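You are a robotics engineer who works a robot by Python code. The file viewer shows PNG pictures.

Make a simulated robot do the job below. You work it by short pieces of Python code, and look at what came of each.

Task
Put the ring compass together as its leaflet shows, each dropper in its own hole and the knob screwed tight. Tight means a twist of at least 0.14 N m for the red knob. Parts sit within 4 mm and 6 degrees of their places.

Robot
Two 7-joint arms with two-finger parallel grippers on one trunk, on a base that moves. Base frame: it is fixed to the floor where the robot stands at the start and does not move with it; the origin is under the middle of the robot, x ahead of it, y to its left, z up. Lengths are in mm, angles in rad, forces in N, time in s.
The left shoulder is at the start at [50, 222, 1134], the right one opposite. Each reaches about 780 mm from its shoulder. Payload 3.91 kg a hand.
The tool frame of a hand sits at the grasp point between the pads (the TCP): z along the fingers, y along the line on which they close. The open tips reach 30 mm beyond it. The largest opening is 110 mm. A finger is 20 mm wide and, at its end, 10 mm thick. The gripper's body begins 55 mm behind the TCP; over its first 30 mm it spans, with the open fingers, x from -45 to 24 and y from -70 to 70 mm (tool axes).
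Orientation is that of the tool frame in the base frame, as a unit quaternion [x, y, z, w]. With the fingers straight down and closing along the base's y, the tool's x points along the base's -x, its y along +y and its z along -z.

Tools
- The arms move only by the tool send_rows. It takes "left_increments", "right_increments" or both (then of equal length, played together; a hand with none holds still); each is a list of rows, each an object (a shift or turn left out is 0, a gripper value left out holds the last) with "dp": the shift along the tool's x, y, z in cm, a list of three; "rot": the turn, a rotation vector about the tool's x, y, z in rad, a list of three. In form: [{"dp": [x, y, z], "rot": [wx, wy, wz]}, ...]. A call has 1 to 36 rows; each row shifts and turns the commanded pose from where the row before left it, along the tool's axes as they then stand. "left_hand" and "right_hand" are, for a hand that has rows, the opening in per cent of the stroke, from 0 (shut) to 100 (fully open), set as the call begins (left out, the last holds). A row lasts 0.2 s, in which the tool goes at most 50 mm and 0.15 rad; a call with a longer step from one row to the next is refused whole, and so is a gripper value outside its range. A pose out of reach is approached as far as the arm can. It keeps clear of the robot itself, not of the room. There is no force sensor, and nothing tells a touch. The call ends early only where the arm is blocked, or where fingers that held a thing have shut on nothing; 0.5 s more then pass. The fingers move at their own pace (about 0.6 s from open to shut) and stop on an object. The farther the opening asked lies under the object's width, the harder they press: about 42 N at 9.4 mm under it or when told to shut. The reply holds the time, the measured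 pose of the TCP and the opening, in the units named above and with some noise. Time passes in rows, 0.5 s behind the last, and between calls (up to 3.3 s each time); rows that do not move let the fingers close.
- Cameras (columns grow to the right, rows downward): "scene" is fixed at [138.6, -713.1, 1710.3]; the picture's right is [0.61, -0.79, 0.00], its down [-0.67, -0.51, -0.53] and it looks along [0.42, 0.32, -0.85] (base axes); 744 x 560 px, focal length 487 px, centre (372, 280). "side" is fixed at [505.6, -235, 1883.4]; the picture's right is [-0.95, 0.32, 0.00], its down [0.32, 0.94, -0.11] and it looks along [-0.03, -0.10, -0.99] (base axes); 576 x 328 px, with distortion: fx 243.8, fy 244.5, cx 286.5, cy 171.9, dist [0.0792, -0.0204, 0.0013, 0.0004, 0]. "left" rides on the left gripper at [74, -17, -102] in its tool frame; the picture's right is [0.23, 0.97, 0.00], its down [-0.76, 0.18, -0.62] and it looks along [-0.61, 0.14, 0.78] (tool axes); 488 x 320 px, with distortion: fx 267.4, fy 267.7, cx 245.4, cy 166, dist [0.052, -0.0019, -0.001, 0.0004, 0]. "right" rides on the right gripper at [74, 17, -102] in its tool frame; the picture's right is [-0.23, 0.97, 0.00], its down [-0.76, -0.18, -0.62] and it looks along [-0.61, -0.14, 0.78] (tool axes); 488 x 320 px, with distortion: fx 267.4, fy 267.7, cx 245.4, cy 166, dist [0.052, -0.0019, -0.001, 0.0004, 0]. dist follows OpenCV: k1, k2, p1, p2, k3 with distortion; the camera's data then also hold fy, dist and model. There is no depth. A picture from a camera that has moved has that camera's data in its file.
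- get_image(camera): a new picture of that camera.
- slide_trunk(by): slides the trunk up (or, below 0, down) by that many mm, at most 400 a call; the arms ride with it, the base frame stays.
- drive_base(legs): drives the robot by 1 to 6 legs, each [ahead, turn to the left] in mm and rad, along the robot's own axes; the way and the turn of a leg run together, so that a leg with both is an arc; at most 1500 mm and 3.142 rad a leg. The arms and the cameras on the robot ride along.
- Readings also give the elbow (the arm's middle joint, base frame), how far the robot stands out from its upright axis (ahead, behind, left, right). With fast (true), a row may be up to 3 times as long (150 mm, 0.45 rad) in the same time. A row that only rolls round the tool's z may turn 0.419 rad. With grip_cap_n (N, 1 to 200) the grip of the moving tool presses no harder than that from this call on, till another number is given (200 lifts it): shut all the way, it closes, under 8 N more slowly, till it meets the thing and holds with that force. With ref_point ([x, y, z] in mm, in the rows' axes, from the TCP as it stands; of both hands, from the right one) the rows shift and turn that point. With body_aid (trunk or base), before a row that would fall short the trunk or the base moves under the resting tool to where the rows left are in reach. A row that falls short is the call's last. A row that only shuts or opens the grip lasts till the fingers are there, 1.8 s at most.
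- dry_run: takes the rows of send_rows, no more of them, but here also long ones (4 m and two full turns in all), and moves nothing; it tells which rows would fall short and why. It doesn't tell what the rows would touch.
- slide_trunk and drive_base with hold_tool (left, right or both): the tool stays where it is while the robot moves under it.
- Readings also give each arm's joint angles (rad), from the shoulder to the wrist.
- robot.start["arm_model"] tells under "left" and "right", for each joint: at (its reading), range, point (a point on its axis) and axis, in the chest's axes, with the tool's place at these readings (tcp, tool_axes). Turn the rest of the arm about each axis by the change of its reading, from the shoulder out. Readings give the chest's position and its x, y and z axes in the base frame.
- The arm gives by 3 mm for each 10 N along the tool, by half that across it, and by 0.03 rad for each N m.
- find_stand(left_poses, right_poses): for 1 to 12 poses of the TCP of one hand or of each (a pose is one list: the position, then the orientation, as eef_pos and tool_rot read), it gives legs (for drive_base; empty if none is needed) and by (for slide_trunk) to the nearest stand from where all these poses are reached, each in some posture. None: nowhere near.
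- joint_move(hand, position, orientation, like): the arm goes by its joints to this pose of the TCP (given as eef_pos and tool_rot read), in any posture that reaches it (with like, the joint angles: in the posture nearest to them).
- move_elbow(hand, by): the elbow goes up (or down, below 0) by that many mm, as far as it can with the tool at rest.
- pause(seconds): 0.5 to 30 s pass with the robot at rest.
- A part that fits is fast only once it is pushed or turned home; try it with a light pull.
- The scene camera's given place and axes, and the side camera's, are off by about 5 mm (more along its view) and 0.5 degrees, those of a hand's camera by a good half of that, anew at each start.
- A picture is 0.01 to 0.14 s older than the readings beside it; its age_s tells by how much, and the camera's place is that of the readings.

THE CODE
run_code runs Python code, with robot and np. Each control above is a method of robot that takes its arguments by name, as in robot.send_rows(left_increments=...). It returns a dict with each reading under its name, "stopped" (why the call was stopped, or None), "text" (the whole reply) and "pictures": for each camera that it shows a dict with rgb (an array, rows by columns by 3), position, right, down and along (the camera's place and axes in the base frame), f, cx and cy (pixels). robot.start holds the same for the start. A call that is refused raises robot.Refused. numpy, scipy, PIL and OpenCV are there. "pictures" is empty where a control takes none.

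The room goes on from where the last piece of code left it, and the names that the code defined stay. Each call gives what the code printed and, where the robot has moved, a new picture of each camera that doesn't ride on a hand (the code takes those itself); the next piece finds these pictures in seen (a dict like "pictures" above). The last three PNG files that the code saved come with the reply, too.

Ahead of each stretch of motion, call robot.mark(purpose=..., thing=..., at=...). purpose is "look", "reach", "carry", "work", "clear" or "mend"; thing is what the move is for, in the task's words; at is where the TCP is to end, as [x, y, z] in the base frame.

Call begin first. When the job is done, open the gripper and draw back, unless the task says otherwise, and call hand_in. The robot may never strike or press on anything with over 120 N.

Request:
begin()

```text
The code runs in /workdir/runs/start0.
time_s: 0.0
left_eef_pos: [429.4, -5.5, 1069.3]
left_tool_rot: [0.0, 1.0, 0.0, 0.0]
left_opening: 110.1
left_joint angles: [1.77, 0.194, -1.412, 1.473, 1.751, -1.782, 1.314]
left_elbow: [340.1, 260.6, 1194.6]
right_eef_pos: [299.0, -412.9, 1084.9]
right_tool_rot: [0.0, 1.0, 0.001, 0.001]
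right_opening: 110.0
right_joint angles: [0.763, 1.588, -0.262, 2.026, -1.321, 2.011, -2.639]
right_elbow: [62.6, -520.4, 1144.5]
trunk travel left (down, up): [-376.0, 106.0]
robot x, y, heading: [3.8, -1.2, 0.0]
stands out: [475.0, 293.0, 321.0, 580.0]
chest position: [0.0, -0.3, 1134.6]
chest axes: [[1.0, 0.0, 0.0], [0.0, 1.0, 0.0], [0.0, 0.0, 1.0]]
at 0 s; pictures: scene, side
```

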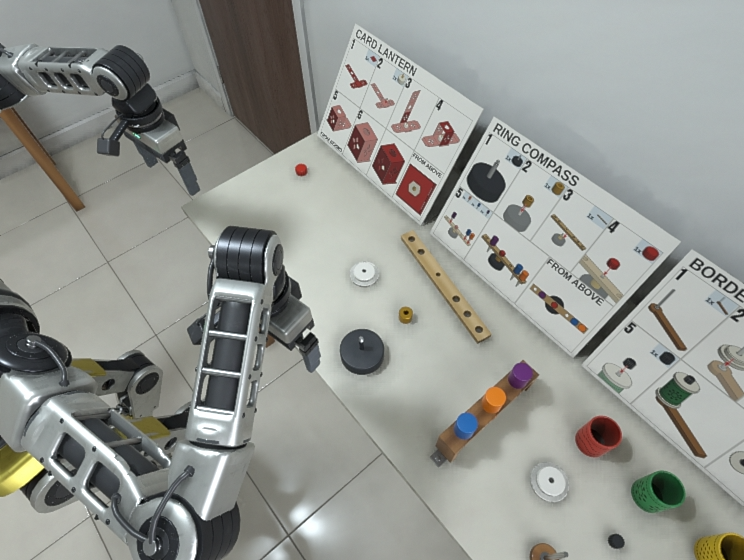

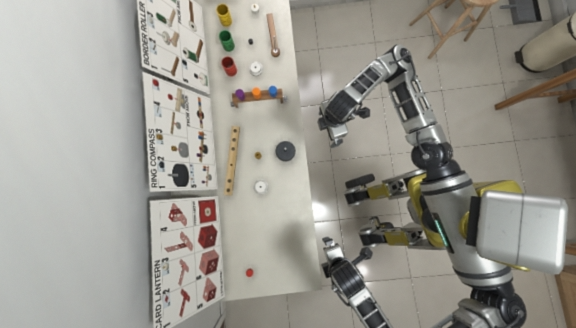

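```python
from PIL import Image
import cv2, os
print(robot.start.keys())
print(robot.start['text'])
S = robot.start['pictures']
for k,v in S.items():
    print(k, {a:b for a,b in v.items() if a!='rgb'})
def crop(img, x0,y0,x1,y1, s=4, name='c.png'):
    im = Image.fromarray(img[y0:y1,x0:x1]).resize((int((x1-x0)*s),int((y1-y0)*s)), Image.BICUBIC)
    im.save(name)
crop(S['scene']['rgb'],420,105,690,365,4,'leaf.png')
print(robot.start['arm_model'])
l=robot.get_image(camera='left'); r=robot.get_image(camera='right')
Image.fromarray(l['pictures']['left']['rgb']).save('l.png')
Image.fromarray(r['pictures']['right']['rgb']).save('r.png')
print(l['text']); print({a:b for a,b in l['pictures']['left'].items() if a!='rgb'})
```

```text
dict_keys(['stopped', 'text', 'time_s', 'left_eef_pos', 'left_tool_rot', 'left_opening', 'left_joint angles', 'left_elbow', 'right_eef_pos', 'right_tool_rot', 'right_opening', 'right_joint angles', 'right_elbow', 'trunk travel left (down, up)', 'robot x, y, heading', 'stands out', 'chest position', 'chest axes', 'pictures', 'arm_model'])
time_s: 0.0
left_eef_pos: [429.4, -5.5, 1069.3]
left_tool_rot: [0.0, 1.0, 0.0, 0.0]
left_opening: 110.1
left_joint angles: [1.77, 0.194, -1.412, 1.473, 1.751, -1.782, 1.314]
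left_elbow: [340.1, 260.6, 1194.6]
right_eef_pos: [299.0, -412.9, 1084.9]
right_tool_rot: [0.0, 1.0, 0.001, 0.001]
right_opening: 110.0
right_joint angles: [0.763, 1.588, -0.262, 2.026, -1.321, 2.011, -2.639]
right_elbow: [62.6, -520.4, 1144.5]
trunk travel left (down, up): [-376.0, 106.0]
robot x, y, heading: [3.8, -1.2, 0.0]
stands out: [475.0, 293.0, 321.0, 580.0]
chest position: [0.0, -0.3, 1134.6]
chest axes: [[1.0, 0.0, 0.0], [0.0, 1.0, 0.0], [0.0, 0.0, 1.0]]
scene {'position': array([ 138.6, -713.1, 1710.3]), 'right': array([ 0.6069, -0.7948,  0.    ]), 'down': array([-0.672 , -0.5132, -0.534 ]), 'along': array([ 0.4244,  0.3241, -0.8455]), 'f': 487.0, 'cx': 372.0, 'cy': 280.0, 'age_s': 0.024}
right {'position': array([ 226.2, -393.8, 1187.8]), 'right': array([0.2274, 0.9738, 0.001 ]), 'down': array([ 0.7617, -0.1786,  0.6229]), 'along': array([ 0.6067, -0.1408, -0.7823]), 'f': 267.4, 'cx': 245.4, 'cy': 166.0, 'fy': 267.7, 'dist': array([ 0.052 , -0.0019, -0.001 ,  0.0004,  0.    ]), 'model': 'radial', 'age_s': 0.03}
left {'position': array([ 355. ,  -22.3, 1171.6]), 'right': array([-2.267e-01,  9.740e-01,  8.000e-04]), 'down': array([0.7615, 0.1768, 0.6236]), 'along': array([ 0.6072,  0.142 , -0.7818]), 'f': 267.4, 'cx': 245.4, 'cy': 166.0, 'fy': 267.7, 'dist': array([ 0.052 , -0.0019, -0.001 ,  0.0004,  0.    ]), 'model': 'radial', 'age_s': 0.04}
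side {'position': array([ 505.6, -235. , 1883.4]), 'right': array([-0.9481,  0.3179,  0.    ]), 'down': array([ 0.316 ,  0.9426, -0.1076]), 'along': array([-0.0342, -0.102 , -0.9942]), 'f': 243.8, 'cx': 286.5, 'cy': 171.9, 'fy': 244.5, 'dist': array([ 0.0792, -0.0204,  0.0013,  0.0004,  0.    ]), 'model': 'radial', 'age_s': 0.018}
{'left': {'at': [1.76907, 0.19443, -1.41267, 1.47393, 1.74987, -1.78216, 1.31476], 'range': [[-1.15192, 2.96706], [-0.40143, 2.56563], [-2.56563, 2.56563], [0.03491, 2.51327], [-2.86234, 2.86234], [-2.00713, 2.00713], [-3.00197, 3.00197]], 'point': [[50.0, 157.8, 0.0], [50.0, 222.2, 0.0], [135.9, 239.5, 17.3], [339.4, 260.4, 61.3], [381.1, 178.9, 84.1], [429.8, -6.3, 125.2], [429.8, -6.3, 70.2]], 'axis': [[0.0, -1.0, 0.0], [-0.1969, 0.0, 0.9804], [-0.9619, -0.1932, -0.1932], [0.2243, -0.1544, -0.9622], [-0.2484, 0.9457, -0.2097], [-0.9672, -0.254, 0.0004], [0.0004, 0.0, 1.0]], 'slides': [False, False, False, False, False, False, False], 'tcp': [429.7, -6.3, -64.8], 'tool_axes': [[-1.0, -0.0008, 0.0004], [-0.0008, 1.0, 0.0], [-0.0004, 0.0, -1.0]]}, 'right': {'at': [0.76288, 1.58825, -0.26215, 2.02668, -1.32191, 2.00992, -2.63859], 'range': [[-1.15192, 2.96706], [-0.40143, 2.56563], [-2.56563, 2.56563], [0.03491, 2.51327], [-2.86234, 2.86234], [-2.00713, 2.00713], [-3.00197, 3.00197]], 'point': [[50.0, -157.8, 0.0], [50.0, -222.2, 0.0], [48.9, -311.5, 1.1], [63.9, -519.9, 13.4], [144.5, -497.7, 57.1], [299.8, -412.3, 140.4], [299.8, -412.3, 85.4]], 'axis': [[0.0, -1.0, 0.0], [-0.7228, 0.0, -0.691], [-0.0121, -0.9998, 0.0127], [-0.48, 0.0169, 0.8771], [0.7929, 0.436, 0.4256], [-0.4819, 0.8762, 0.0002], [0.0003, 0.0004, -1.0]], 'slides': [False, False, False, False, False, False, False], 'tcp': [299.9, -412.2, -49.6], 'tool_axes': [[-1.0, 0.0002, -0.0003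], [0.0002, 1.0, 0.0004], [0.0003, 0.0004, -1.0]]}}
taken
{'position': array([ 355. ,  -22.3, 1171.6]), 'right': array([-2.267e-01,  9.740e-01,  8.000e-04]), 'down': array([0.7615, 0.1768, 0.6236]), 'along': array([ 0.6072,  0.142 , -0.7818]), 'f': 267.4, 'cx': 245.4, 'cy': 166.0, 'fy': 267.7, 'dist': array([ 0.052 , -0.0019, -0.001 ,  0.0004,  0.    ]), 'model': 'radial', 'age_s': 0.04}
at 0 s; pictures: leaf.png, l.png, r.png
```

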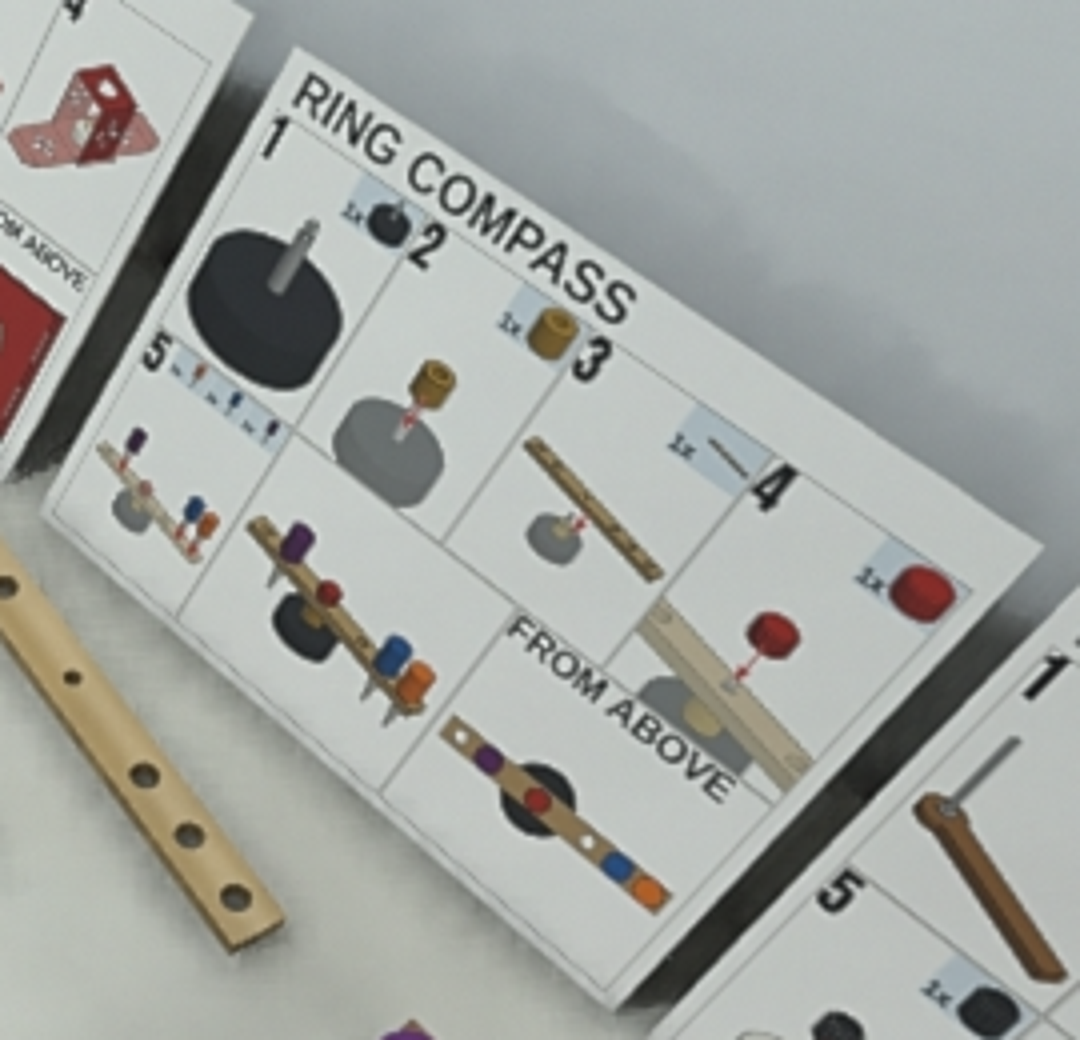

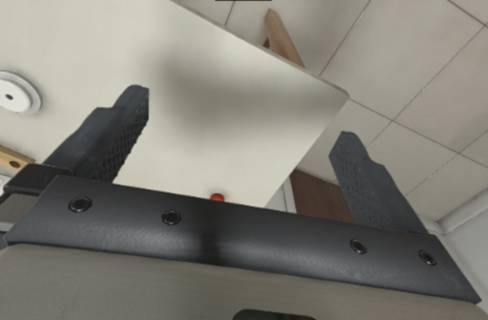

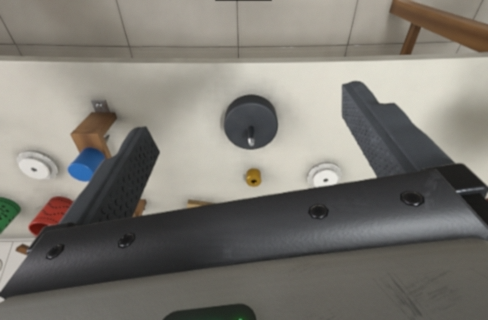

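```python
from scipy.spatial.transform import Rotation as Rot
def grab(cam, n=6):
    acc=None
    for i in range(n):
        p=robot.get_image(camera=cam)['pictures'][cam]
        acc = p['rgb'].astype(float) if acc is None else acc+p['rgb']
    p=dict(p); p['rgb']=(acc/n+0.5).astype(np.uint8); p['f32']=acc/n
    return p
def Kd(p):
    K=np.array([[p['f'],0,p['cx']],[0,p.get('fy',p['f']),p['cy']],[0,0,1.]])
    d=np.array(p.get('dist',np.zeros(5)),float)
    return K,d
def Rc(p): return np.array([p['right'],p['down'],p['along']],float)
def ray(p,uv):
    K,d=Kd(p)
    n=cv2.undistortPoints(np.array([[uv]],float),K,d)[0,0]
    v=Rc(p).T@np.array([n[0],n[1],1.]); return np.array(p['position'],float), v/np.linalg.norm(v)
def onz(p,uv,z):
    o,v=ray(p,uv); return o+v*(z-o[2])/v[2]
def proj(p,P):
    P=np.atleast_2d(np.array(P,float)); K,d=Kd(p)
    c=(P-np.array(p['position']))@Rc(p).T
    return cv2.projectPoints(c,np.zeros(3),np.zeros(3),K,d)[0][:,0]
def tri(obs):
    A=np.zeros((3,3));b=np.zeros(3);rs=[]
    for p,uv in obs:
        o,v=ray(p,uv);M=np.eye(3)-np.outer(v,v);A+=M;b+=M@o;rs.append((o,M))
    X=np.linalg.solve(A,b)
    return X,[round(float(np.linalg.norm(M@(X-o))),1) for o,M in rs]
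from PIL import ImageDraw
def zoom(p,x0,y0,x1,y1,s=6,name='z.png',pts=None,grid=10,lines=None):
    img=p['rgb'] if isinstance(p,dict) else p
    im=Image.fromarray(img[y0:y1,x0:x1]).resize((int((x1-x0)*s),int((y1-y0)*s)),Image.BICUBIC)
    d=ImageDraw.Draw(im)
    T=lambda u,v:((u-x0+0.5)*s,(v-y0+0.5)*s)
    if grid:
        for x in range((x0//grid+1)*grid,x1,grid):
            X=T(x,0)[0]; d.line([(X,0),(X,6)],fill=(255,0,0)); d.text((X+2,6),str(x),fill=(255,0,0))
        for y in range((y0//grid+1)*grid,y1,grid):
            Y=T(0,y)[1]; d.line([(0,Y),(6,Y)],fill=(255,0,0)); d.text((8,Y-5),str(y),fill=(255,0,0))
    if pts is not None:
        for u,v in pts:
            X,Y=T(u,v); d.ellipse([X-1.5,Y-1.5,X+1.5,Y+1.5],fill=(0,255,0))
    if lines is not None:
        for L in lines:
            d.line([T(u,v) for u,v in L],fill=(0,255,0),width=1)
    if name: im.save(name)
    return im
sc0=grab('scene',10); sd0=grab('side',10); r0=grab('right',6); l0=grab('left',6)
zoom(sc0,325,220,505,385,6,'a.png')
zoom(sd0,215,75,315,205,8,'b.png')
zoom(sc0,420,345,560,480,7,'c.png')
print(robot.get_image(camera='scene').keys())
```

```text
dict_keys(['stopped', 'text', 'taken', 'pictures'])
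at 0 s; pictures: a.png, b.png, c.png
```

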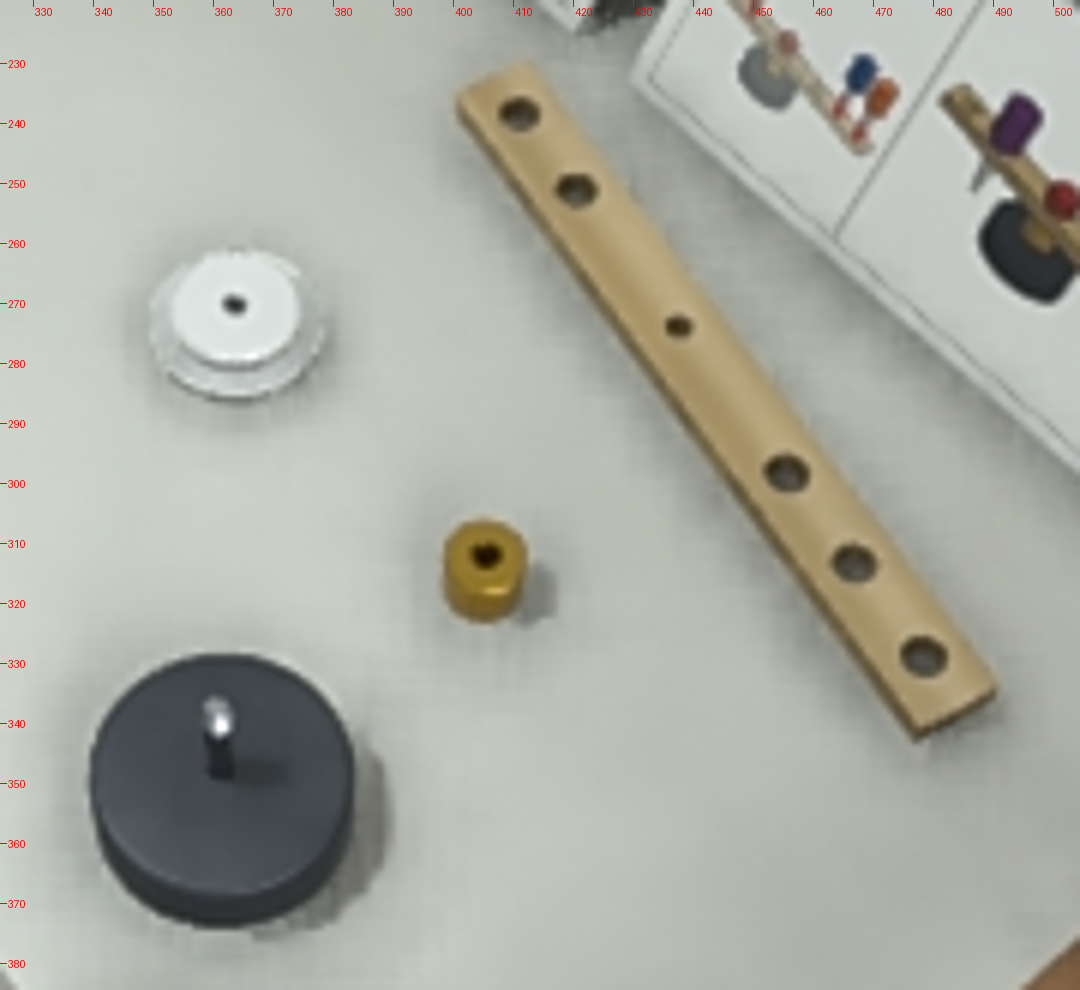

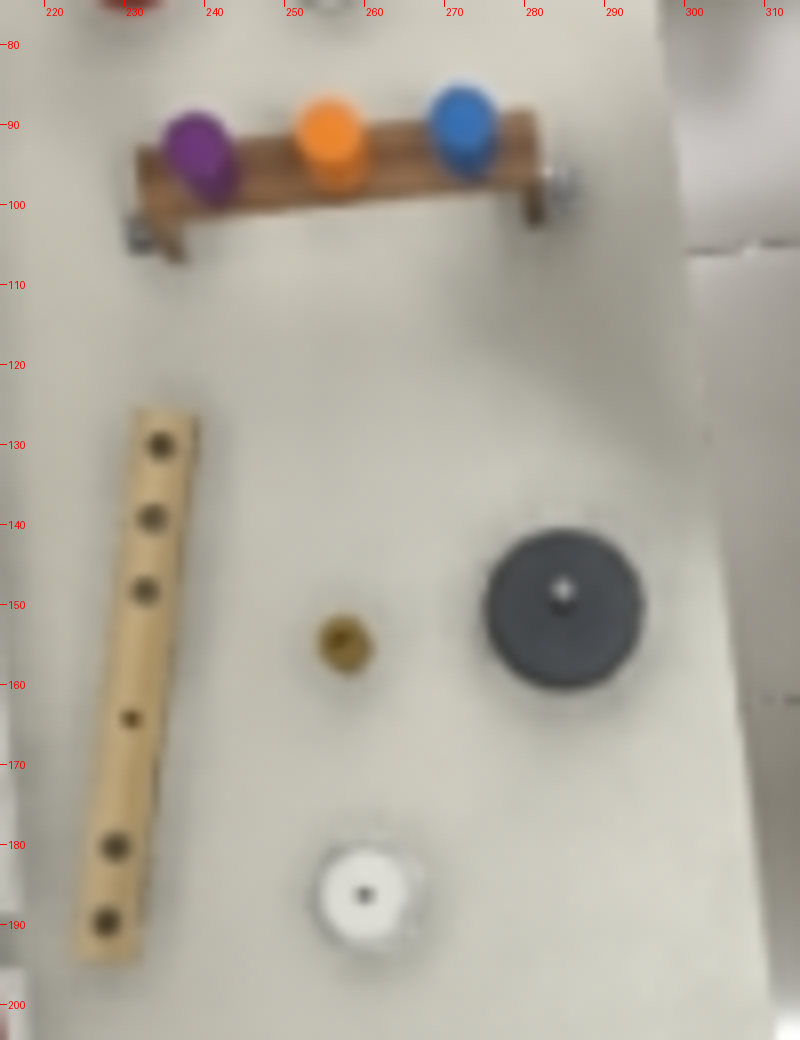

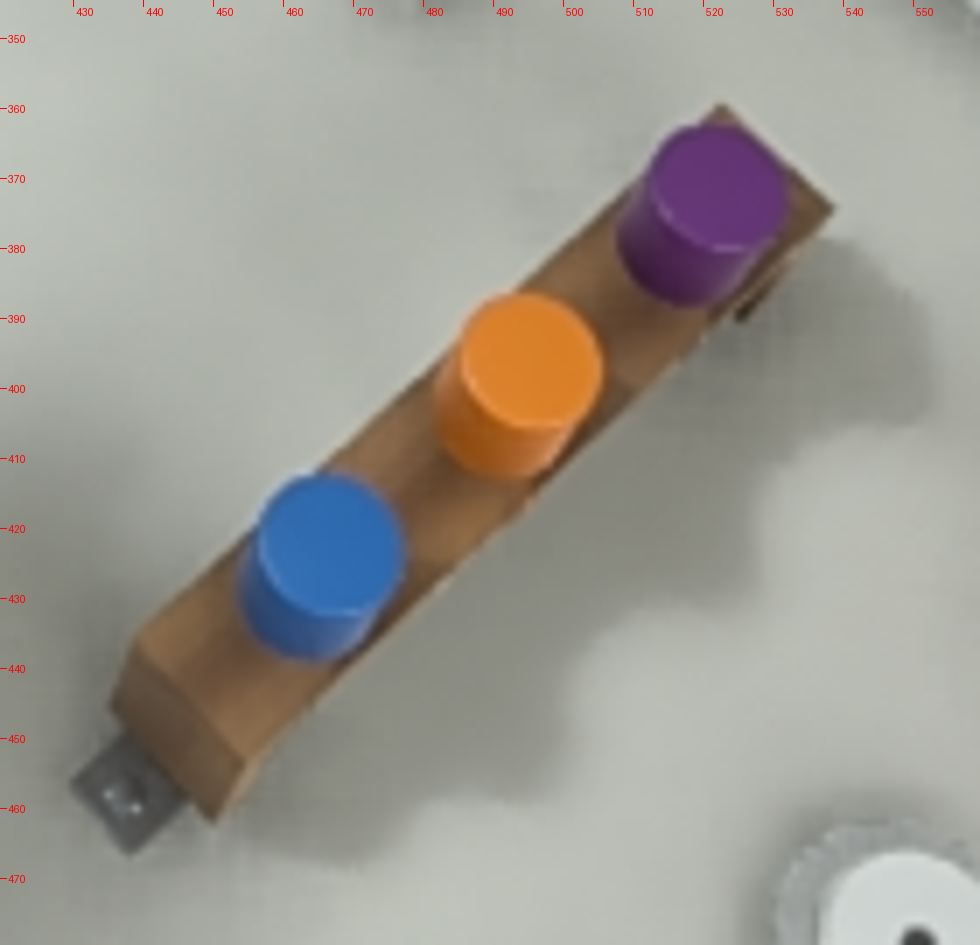

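```python
zoom(r0,0,60,360,240,3.5,'a.png',grid=20)
a=zoom(sc0,285,155,320,190,12,None); b=zoom(sd0,232,255,267,290,12,None); c=zoom(l0,200,180,235,215,12,None)
def cat(ims,name):
    W=sum(i.width for i in ims);H=max(i.height for i in ims);o=Image.new('RGB',(W,H));x=0
    for i in ims:o.paste(i,(x,0));x+=i.width
    o.save(name)
cat([a,b,c],'b.png')
zoom(r0,215,85,345,195,8,'c.png')
```

```text
at 0 s; pictures: a.png, b.png, c.png
```

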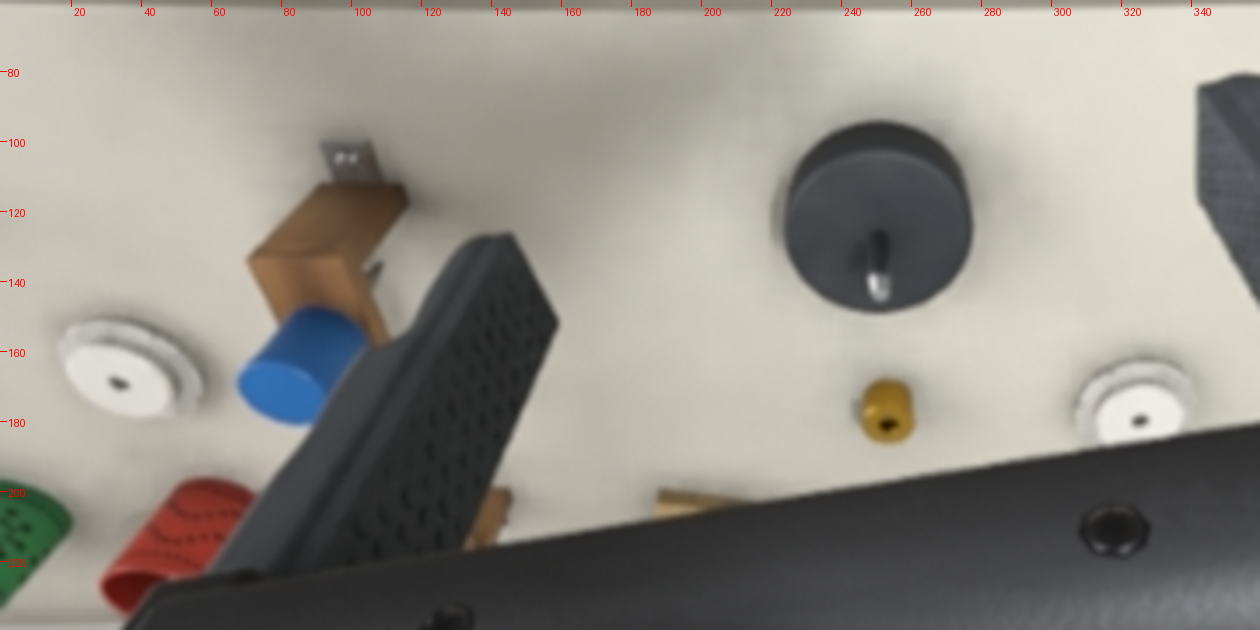

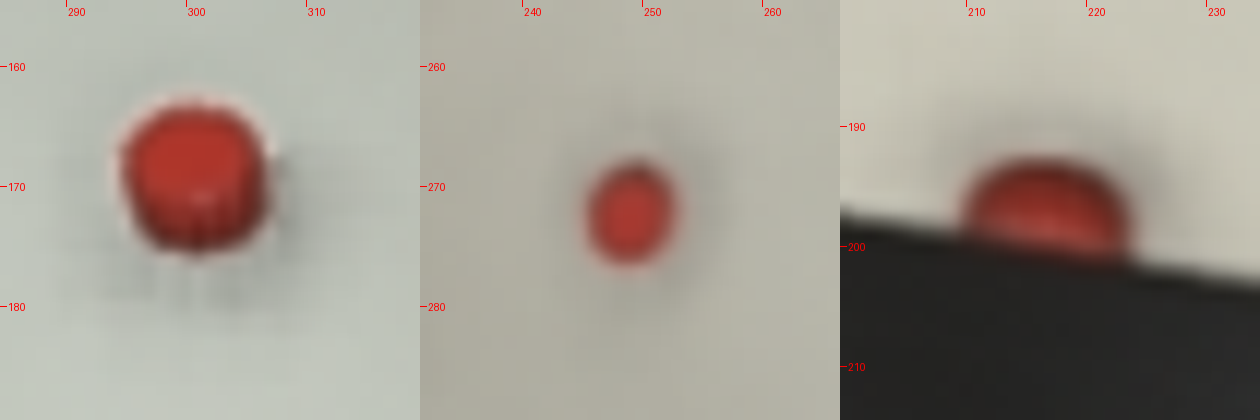

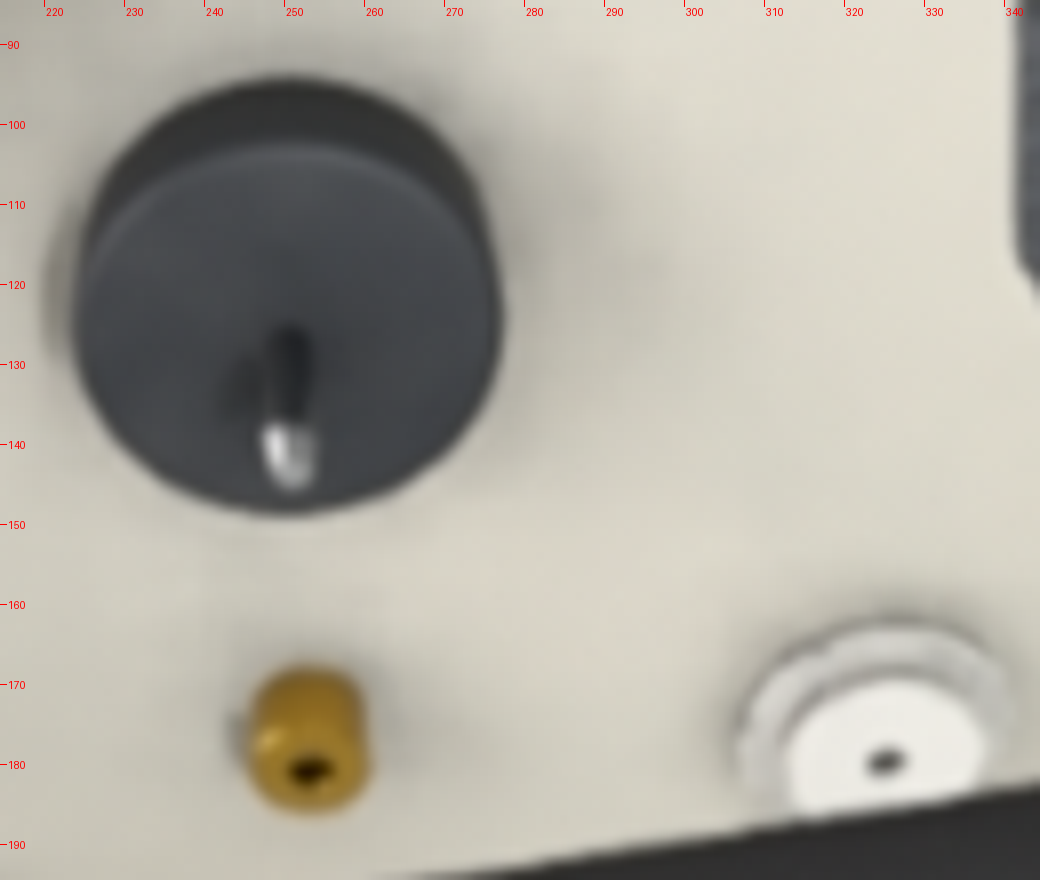

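```python
np.set_printoptions(precision=2,suppress=True,linewidth=160)
def Z(x0,y0,s): return lambda X,Y:(X/s+x0-0.5,Y/s+y0-0.5)
A=Z(325,220,6);B=Z(215,75,8);C=Z(420,345,7);D=Z(215,85,8);E=Z(0,60,3.5)
feat={
'pin_top':[(sc0,A(216,706)),(sd0,B(563,588)),(r0,D(293,470))],
'pin_bot':[(sc0,A(221,770)),(r0,D(290,342))],
'spacer_hole':[(sc0,A(486,555)),(sd0,B(341,638)),(r0,D(311,770))],
'white':[(sc0,A(234,305)),(sd0,B(365,895)),(r0,D(886,762))],
'white2':[(sc0,C(917,941)),(r0,E(119,383))],
'h1':[(sc0,A(519,114)),(sd0,B(106,922))],
'h2':[(sc0,A(577,190)),(sd0,B(115,847))],
'hc':[(sc0,A(679,326)),(sd0,B(131,719))],
'h3':[(sc0,A(787,473)),(sd0,B(145,591))],
'h4':[(sc0,A(854,563)),(sd0,B(153,518))],
'h5':[(sc0,A(924,656)),(sd0,B(161,445))],
'purple':[(sc0,C(719,186)),(sd0,B(196,146))],
'orange':[(sc0,C(531,360)),(sd0,B(330,131))],
'blue':[(sc0,C(331,544)),(sd0,B(463,118)),(r0,E(282,392))],
'knob':[(sc0,(300.5,167.7)),(sd0,(248.8,272.8))],
'screw':[(sc0,C(125,797)),(sd0,B(560,186)),(r0,E(347,158))],
}
for k,v in feat.items():
    print(k,*tri(v), '|', tri(v[:2])[0], tri([v[0],v[-1]])[0])
```

```text
pin_top [ 448.19 -440.93  849.28] [6.1, 4.4, 4.6] | [ 447.55 -443.53  853.07] [ 460.   -438.89  830.05]
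pin_bot [ 461.09 -438.98  777.76] [0.7, 0.7] | [ 461.09 -438.98  777.76] [ 461.09 -438.98  777.76]
spacer_hole [ 573.03 -463.72  793.32] [6.3, 4.5, 5.7] | [ 571.54 -466.75  799.52] [ 588.38 -461.65  773.39]
white [ 604.69 -324.17  790.07] [7.0, 4.2, 4.3] | [ 604.6  -326.54  790.94] [ 621.63 -318.27  769.52]
white2 [ 463.31 -869.05  774.87] [2.7, 2.7] | [ 463.31 -869.05  774.87] [ 463.31 -869.05  774.87]
h1 [ 746.24 -358.85  786.6 ] [5.3, 5.3] | [ 746.24 -358.85  786.6 ] [ 746.24 -358.85  786.6 ]
h2 [ 729.57 -397.59  786.31] [5.6, 5.6] | [ 729.57 -397.59  786.31] [ 729.57 -397.59  786.31]
hc [ 699.73 -463.88  787.73] [5.9, 5.9] | [ 699.73 -463.88  787.73] [ 699.73 -463.88  787.73]
h3 [ 669.93 -530.79  788.77] [5.3, 5.3] | [ 669.93 -530.79  788.77] [ 669.93 -530.79  788.77]
h4 [ 652.99 -569.65  788.65] [5.2, 5.2] | [ 652.99 -569.65  788.65] [ 652.99 -569.65  788.65]
h5 [ 635.85 -608.57  789.25] [5.2, 5.2] | [ 635.85 -608.57  789.25] [ 635.85 -608.57  789.25]
purple [ 558.65 -724.38  884.23] [5.4, 5.4] | [ 558.65 -724.38  884.23] [ 558.65 -724.38  884.23]
orange [ 488.9  -709.15  885.62] [5.2, 5.2] | [ 488.9  -709.15  885.62] [ 488.9  -709.15  885.62]
blue [ 421.22 -693.79  877.98] [5.8, 5.6, 3.0] | [ 419.86 -693.69  885.19] [ 427.47 -697.12  870.4 ]
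knob [763.07   7.83 783.39] [5.8, 5.8] | [763.07   7.83 783.39] [763.07   7.83 783.39]
screw [ 369.26 -684.39  766.83] [5.0, 5.2, 4.2] | [ 368.33 -684.39  778.15] [ 374.44 -686.36  756.6 ]
at 0 s; pictures: none, as the robot has not moved
```

```python
st=robot.start
def pose(st,h): return np.array(st[h+'_eef_pos'],float), Rot.from_quat(st[h+'_tool_rot']).as_matrix()
def tips(st,h):
    P,R=pose(st,h); w=st[h+'_opening']/2
    return np.array([P+R@np.array([x,s*y,30]) for s in(-1,1) for x in(-10,10) for y in (w,w+10)])
a=zoom(sc0,255,290,345,385,7,None,pts=proj(sc0,tips(st,'right')))
b=zoom(sc0,125,115,215,210,7,None,pts=proj(sc0,tips(st,'left')))
cat([a,b],'a.png')
zoom(r0,60,60,488,260,3,'b.png',pts=proj(r0,tips(st,'right')),grid=20)
zoom(l0,0,60,428,260,3,'c.png',pts=proj(l0,tips(st,'left')),grid=20)
```

```text
at 0 s; pictures: a.png, b.png, c.png
```

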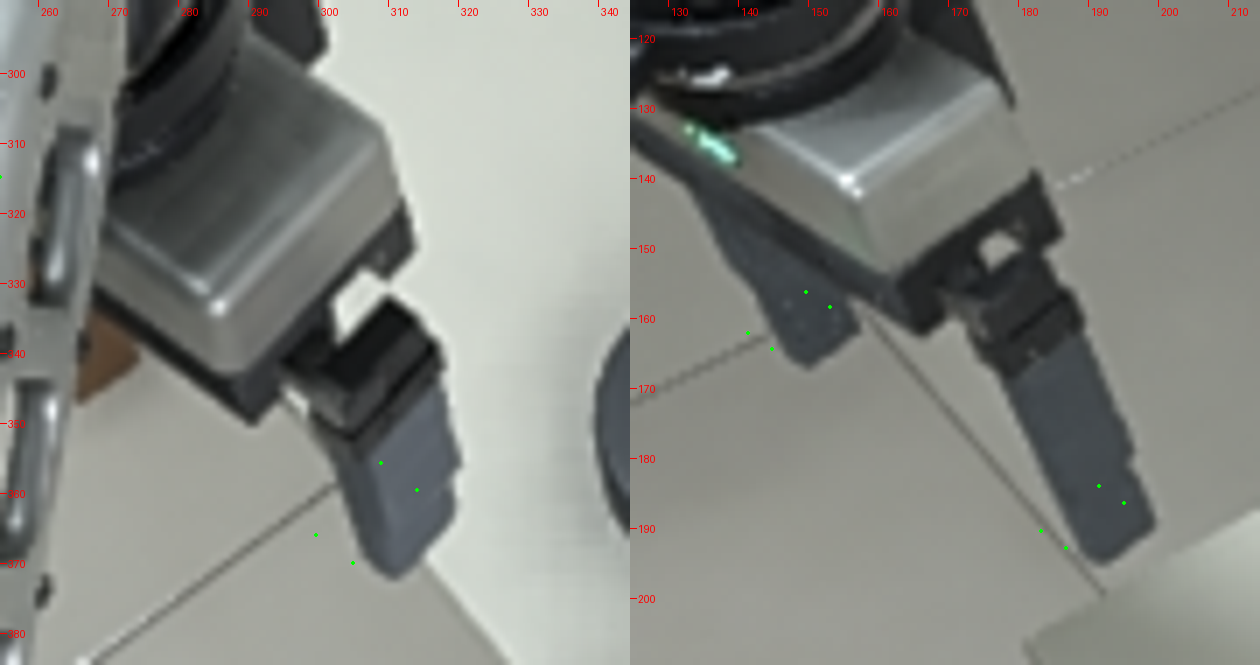

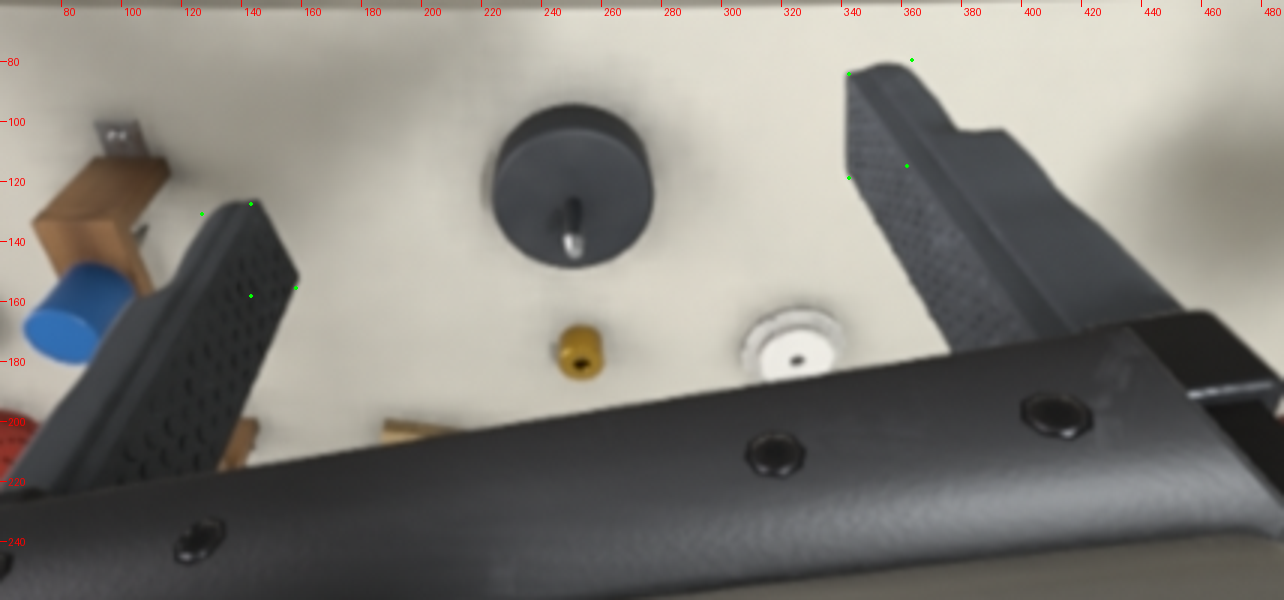

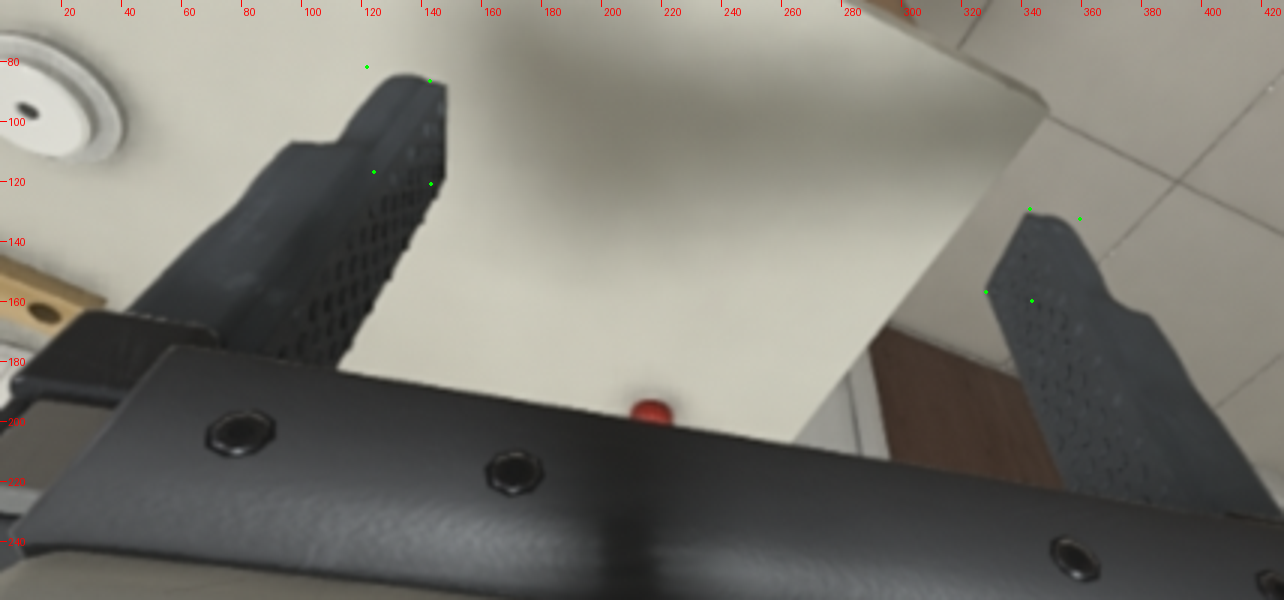

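```python
for i in range(4):
    p=robot.get_image(camera='right')['pictures']['right']; print(p['position'],np.round(p['right'],4).tolist(),np.round(p['along'],4).tolist(),p['age_s'])
zoom(sd0,280,20,576,328,3.5,'a.png',grid=20)
zoom(sc0,0,150,372,560,2.6,'b.png',grid=20)
zoom(r0,0,0,488,120,2.6,'c.png',grid=20)
```

```text
[ 226.2 -393.8 1187.8] [0.2274, 0.9738, 0.001] [0.6067, -0.1408, -0.7823] 0.03
[ 226.2 -393.8 1187.8] [0.2274, 0.9738, 0.001] [0.6067, -0.1408, -0.7823] 0.03
[ 226.2 -393.8 1187.8] [0.2274, 0.9738, 0.001] [0.6067, -0.1408, -0.7823] 0.03
[ 226.2 -393.8 1187.8] [0.2274, 0.9738, 0.001] [0.6067, -0.1408, -0.7823] 0.03
at 0 s; pictures: a.png, b.png, c.png
```

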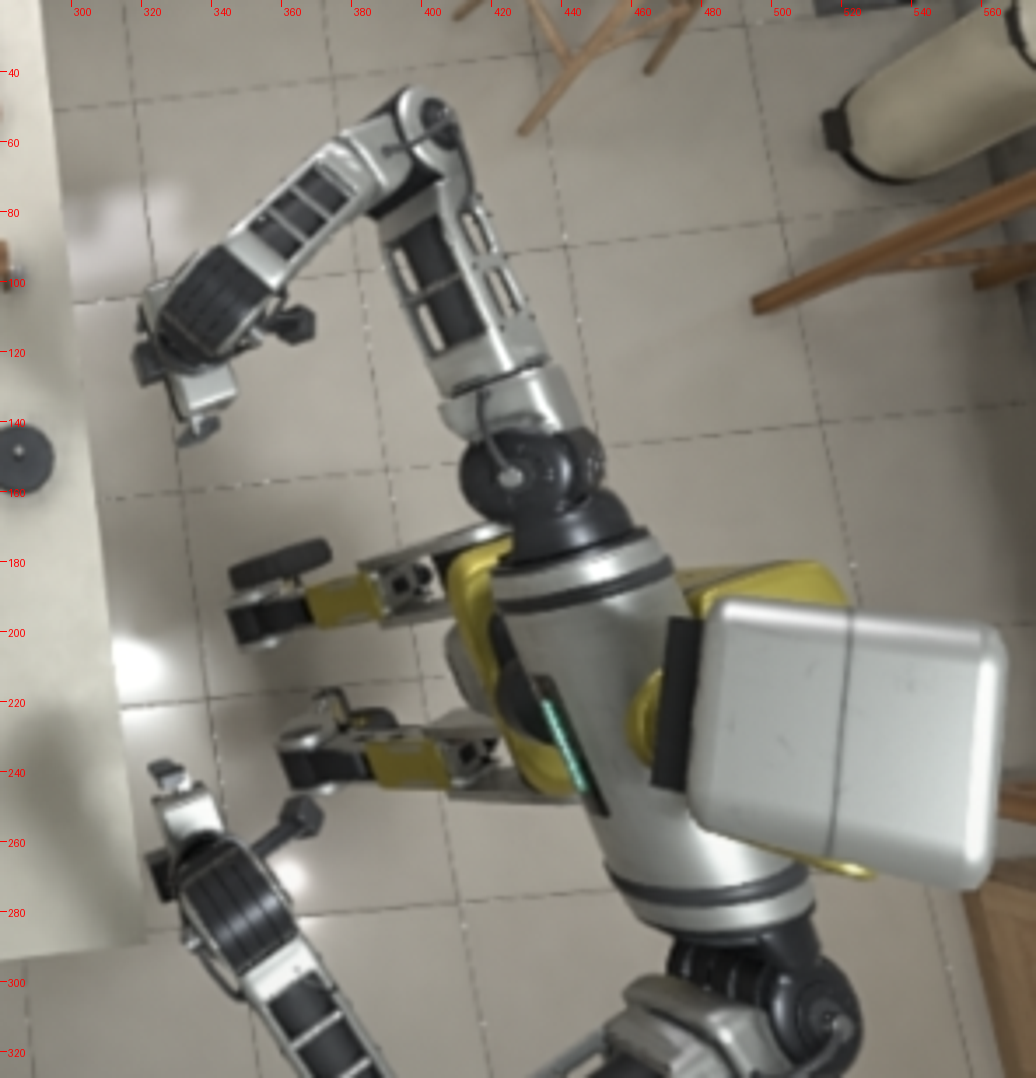

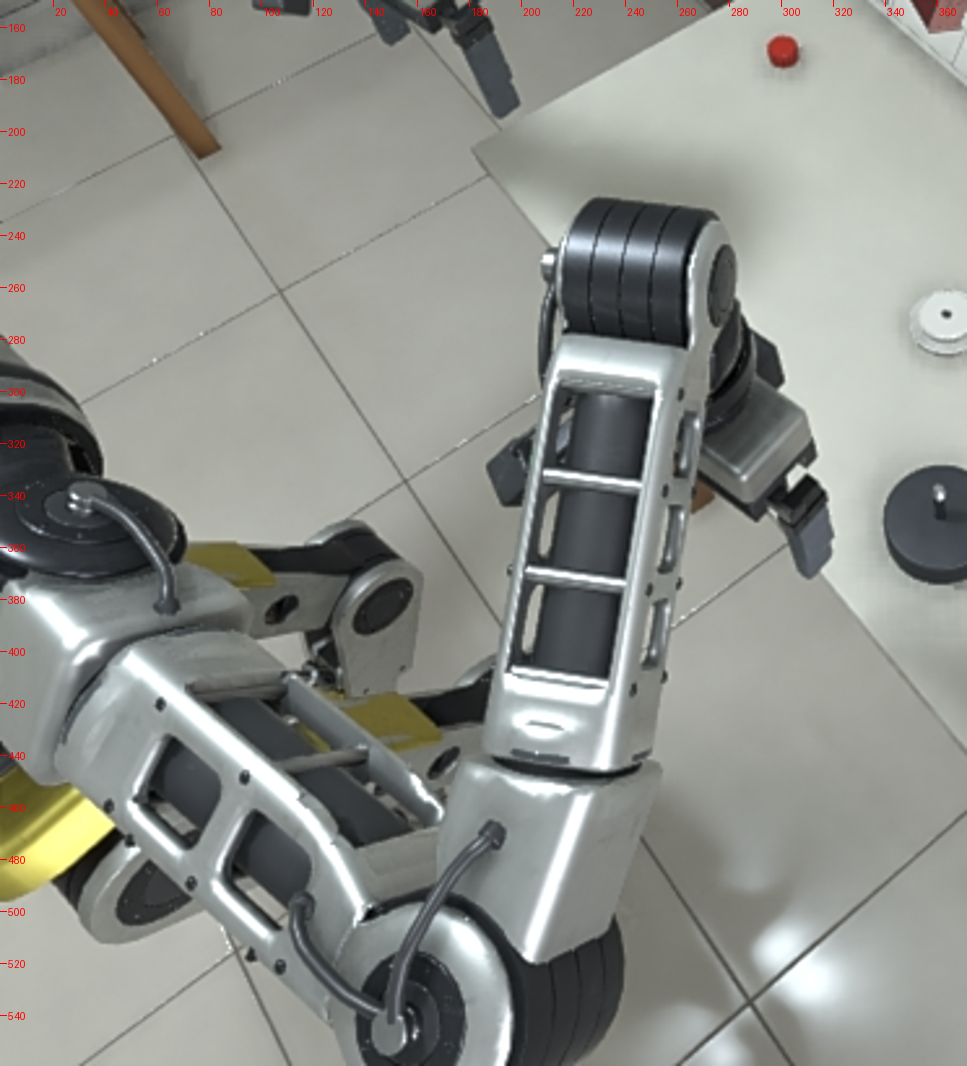

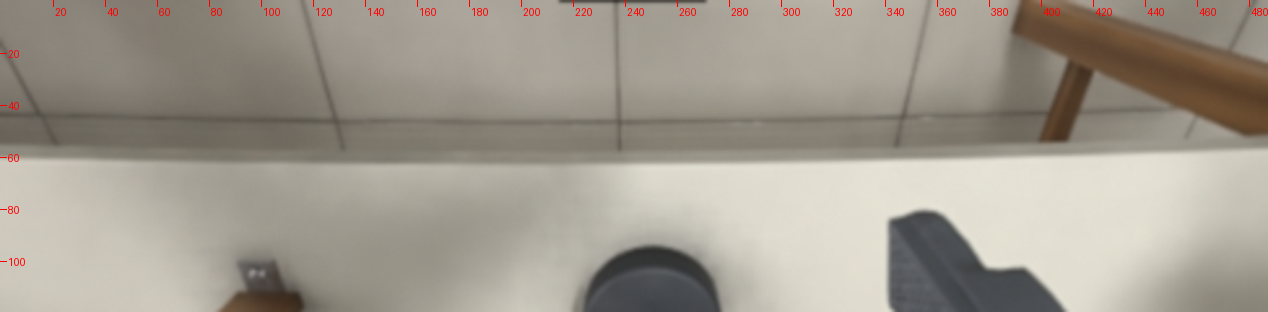

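```python
from scipy.optimize import least_squares
for p,n in((sc0,'scene'),(sd0,'side'),(r0,'right'),(l0,'left')): p['name']=n
CORR={n:np.zeros(6) for n in('scene','side','right','left')}
def cor(p,c=None):
    c=CORR[p['name']] if c is None else c
    R=Rc(p); U,_,Vt=np.linalg.svd(R); R=U@Vt
    q=dict(p); q['position']=np.array(p['position'])+R.T@c[:3]
    R2=(R.T@Rot.from_rotvec(c[3:]).as_matrix()).T
    q['right'],q['down'],q['along']=R2; return q
F=Z(280,20,3.5);G=Z(0,150,2.6);H=Z(0,0,2.6);L_=Z(0,60,3);R_=Z(60,60,3)
feat['white'].append((l0,L_(27,110)))
feat['h1'].append((l0,L_(44,313)))
feat['corner']=[(sc0,G(472,148)),(sd0,F(147,941)),(l0,L_(1045,112))]
Pr,Rr=pose(st,'right');Pl,Rl=pose(st,'left')
T1=Z(255,290,7);T2=lambda X,Y:Z(125,115,7)(X-630,Y)
known=[(sc0,T1(392,580),Pr+Rr@[10,-63,30],1.0),(sc0,T1(457,512),Pr+Rr@[-10,-63,30],1.0),
(sc0,T2(805,369),Pl+Rl@[10,55,30],1.0),(sc0,T2(861,329),Pl+Rl@[-10,55,30],1.0),
(sc0,T2(1100,566),Pl+Rl@[10,-63,30],1.0),(sc0,T2(1156,523),Pl+Rl@[-10,-63,30],1.0),
(r0,R_(846,73),Pr+Rr@[10,54.5,30],1.5),(r0,R_(846,174),Pr+Rr@[-10,54.5,30],1.5),
(r0,R_(258,199),Pr+Rr@[10,-54.5,30],1.5),(r0,R_(300,278),Pr+Rr@[-10,-54.5,30],1.5),
(l0,L_(447,85),Pl+Rl@[10,-54.5,30],1.5),(l0,L_(446,180),Pl+Rl@[-10,-54.5,30],1.5),
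(l0,L_(1026,212),Pl+Rl@[10,54.5,30],1.5),(l0,L_(987,291),Pl+Rl@[-10,54.5,30],1.5)]
names=list(CORR)
PRI={'scene':[5,5,8,.009,.009,.009],'side':[5,5,8,.009,.009,.009],'right':[2.5,2.5,4,.005,.005,.005],'left':[2.5,2.5,4,.005,.005,.005]}
def BA(feat,known,extra=None,verbose=True):
    ks=list(feat)
    x0=np.concatenate([CORR[n] for n in names]+[tri([(cor(o[0]),o[1]) for o in feat[k]])[0] for k in ks])
    def res(x,out=None):
        C={n:x[6*i:6*i+6] for i,n in enumerate(names)}; cache={}
        def cc(p):
            if id(p) not in cache: cache[id(p)]=cor(p,C[p['name']])
            return cache[id(p)]
        X={k:x[24+3*i:27+3*i] for i,k in enumerate(ks)}
        r=[C[n]/np.array(PRI[n]) for n in names]
        for k in ks:
            e=[]
            for o in feat[k]:
                s=o[2] if len(o)>2 else 0.4
                d=proj(cc(o[0]),X[k])[0]-o[1]; r.append(d/s); e.append(round(float(np.linalg.norm(d)),1))
            if out: print(k,X[k],e)
        e=[]
        for p,uv,P,s in known:
            d=proj(cc(p),P)[0]-uv; r.append(d/s); e.append(np.round(d,1).tolist())
        if out: print(e)
        if extra: r.append(np.array(extra(X)))
        return np.concatenate(r)
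    s=least_squares(res,x0,x_scale='jac',loss='soft_l1',f_scale=2)
    for i,n in enumerate(names): CORR[n]=s.x[6*i:6*i+6]
    if verbose:
        res(s.x,True)
        for n in names: print(n,CORR[n][:3],np.degrees(CORR[n][3:]))
    return {k:s.x[24+3*i:27+3*i] for i,k in enumerate(ks)}
def extra(X):
    return [(X[k][2]-X['hc'][2])/0.2 for k in('h1','h2','h3','h4','h5')]+[(X[k][2]-X['blue'][2])/0.3 for k in('orange','purple')]+list((X['pin_top'][:2]-X['pin_bot'][:2])/0.2)+[(X['white'][2]-X['white2'][2])/0.3]
X=BA(feat,known,extra)
print('leg foot',onz(cor(r0),H(1015,25),0),onz(cor(sc0),G(705,497),0),onz(cor(l0),(270,12),0))
print('edge',[onz(cor(r0),H(u,v),755) for u,v in((100,158),(640,163),(1200,150))])
print('left knee',tri([(cor(sc0),G(385,560)),(cor(sd0),F(300,765))]))
for z in(0,100,200,300,400):print(z,onz(cor(sd0),F(230,580),z),onz(cor(sd0),F(232,630),z),onz(cor(sd0),F(283,765),z))
for z in(700,800,900,1000):print(z,onz(cor(sd0),F(450,570),z),onz(cor(sd0),F(447,660),z),onz(cor(sd0),F(535,790),z))
```

```text
pin_top [ 446.16 -435.86  855.9 ] [0.3, 0.2, 0.2]
pin_bot [ 446.16 -435.88  808.61] [0.1, 0.1]
spacer_hole [ 570.18 -457.66  799.65] [0.2, 0.5, 0.2]
white [ 603.16 -319.88  794.53] [0.2, 0.1, 0.2, 0.1]
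white2 [ 452.96 -850.88  794.49] [0.1, 0.1]
h1 [ 743.59 -351.8   789.95] [0.0, 0.1, 0.1]
h2 [ 726.92 -390.59  789.95] [0.0, 0.1]
hc [ 697.69 -456.3   789.96] [0.1, 0.2]
h3 [ 667.89 -522.48  789.96] [0.1, 0.1]
h4 [ 650.73 -561.1   789.96] [0.0, 0.1]
h5 [ 633.73 -599.76  789.96] [0.1, 0.1]
purple [ 555.86 -715.47  886.58] [0.1, 0.3]
orange [ 487.22 -700.15  886.59] [0.1, 0.2]
blue [ 418.5  -684.64  886.6 ] [0.1, 0.2, 0.1]
knob [761.42  11.96 789.72] [0.0, 0.0]
screw [ 366.63 -673.42  779.36] [0.3, 0.6, 0.1]
corner [489.89 172.42 778.04] [0.3, 0.2, 0.2]
[[0.0, -0.2], [-0.1, -1.0], [-0.4, 0.3], [-0.1, 0.0], [-1.0, -0.2], [-0.8, -0.5], [-0.7, -0.4], [-0.7, 0.0], [-0.1, -0.6], [0.7, 0.8], [0.0, -0.7], [0.1, 1.0], [0.2, -0.4], [-1.5, 0.4]]
scene [-4.04 -1.7   5.17] [ 0.09 -0.42  0.44]
side [-0.4   1.67  2.51] [-0.16 -0.07  0.25]
right [-0.19  0.79 -1.93] [-0.19  0.03 -0.14]
left [-1.3   0.42 -3.22] [ 0.    0.16 -0.37]
leg foot [535.76  97.29   0.  ] [535.55 106.18   0.  ] [515.38 109.71   0.  ]
edge [array([ 290.21, -737.22,  755.  ]), array([ 360.77, -424.8 ,  755.  ]), array([ 432.42, -103.94,  755.  ])]
left knee (array([166.68, 115.53, 454.81]), [7.2, 7.2])
0 [  52.01 -180.69    0.  ] [ 85.76 -77.7    0.  ] [ 83.95 221.66   0.  ]
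100 [  76.18 -183.51  100.  ] [108.13 -86.   100.  ] [106.41 197.44 100.  ]
200 [ 100.34 -186.34  200.  ] [130.5 -94.3 200. ] [128.88 173.23 200.  ]
300 [ 124.5  -189.16  300.  ] [ 152.87 -102.6   300.  ] [151.34 149.01 300.  ]
400 [ 148.66 -191.99  400.  ] [ 175.23 -110.9   400.  ] [173.8  124.79 400.  ]
700 [ -63.31 -119.23  700.  ] [-14.14  -8.61 700.  ] [-55.85 180.84 700.  ]
800 [ -15.06 -128.94  800.  ] [ 29.95 -27.68 800.  ] [ -8.23 145.72 800.  ]
900 [  33.2  -138.64  900.  ] [ 74.04 -46.75 900.  ] [ 39.39 110.6  900.  ]
1000 [  81.45 -148.35 1000.  ] [ 118.13  -65.83 1000.  ] [  87.01   75.48 1000.  ]
at 0 s; pictures: none, as the robot has not moved
```

```python
LF=Z(420,105,4)
src=np.array([LF(295,47),LF(1043,545),LF(615,1008),LF(42,515)],np.float32)
dst=np.array([[0,0],[1400,0],[1400,990],[0,990]],np.float32)
Hm=cv2.getPerspectiveTransform(src,dst)
Image.fromarray(cv2.warpPerspective(sc0['rgb'],Hm,(1400,990),flags=cv2.INTER_LANCZOS4)).save('a.png')
```

```text
at 0 s; pictures: a.png
```

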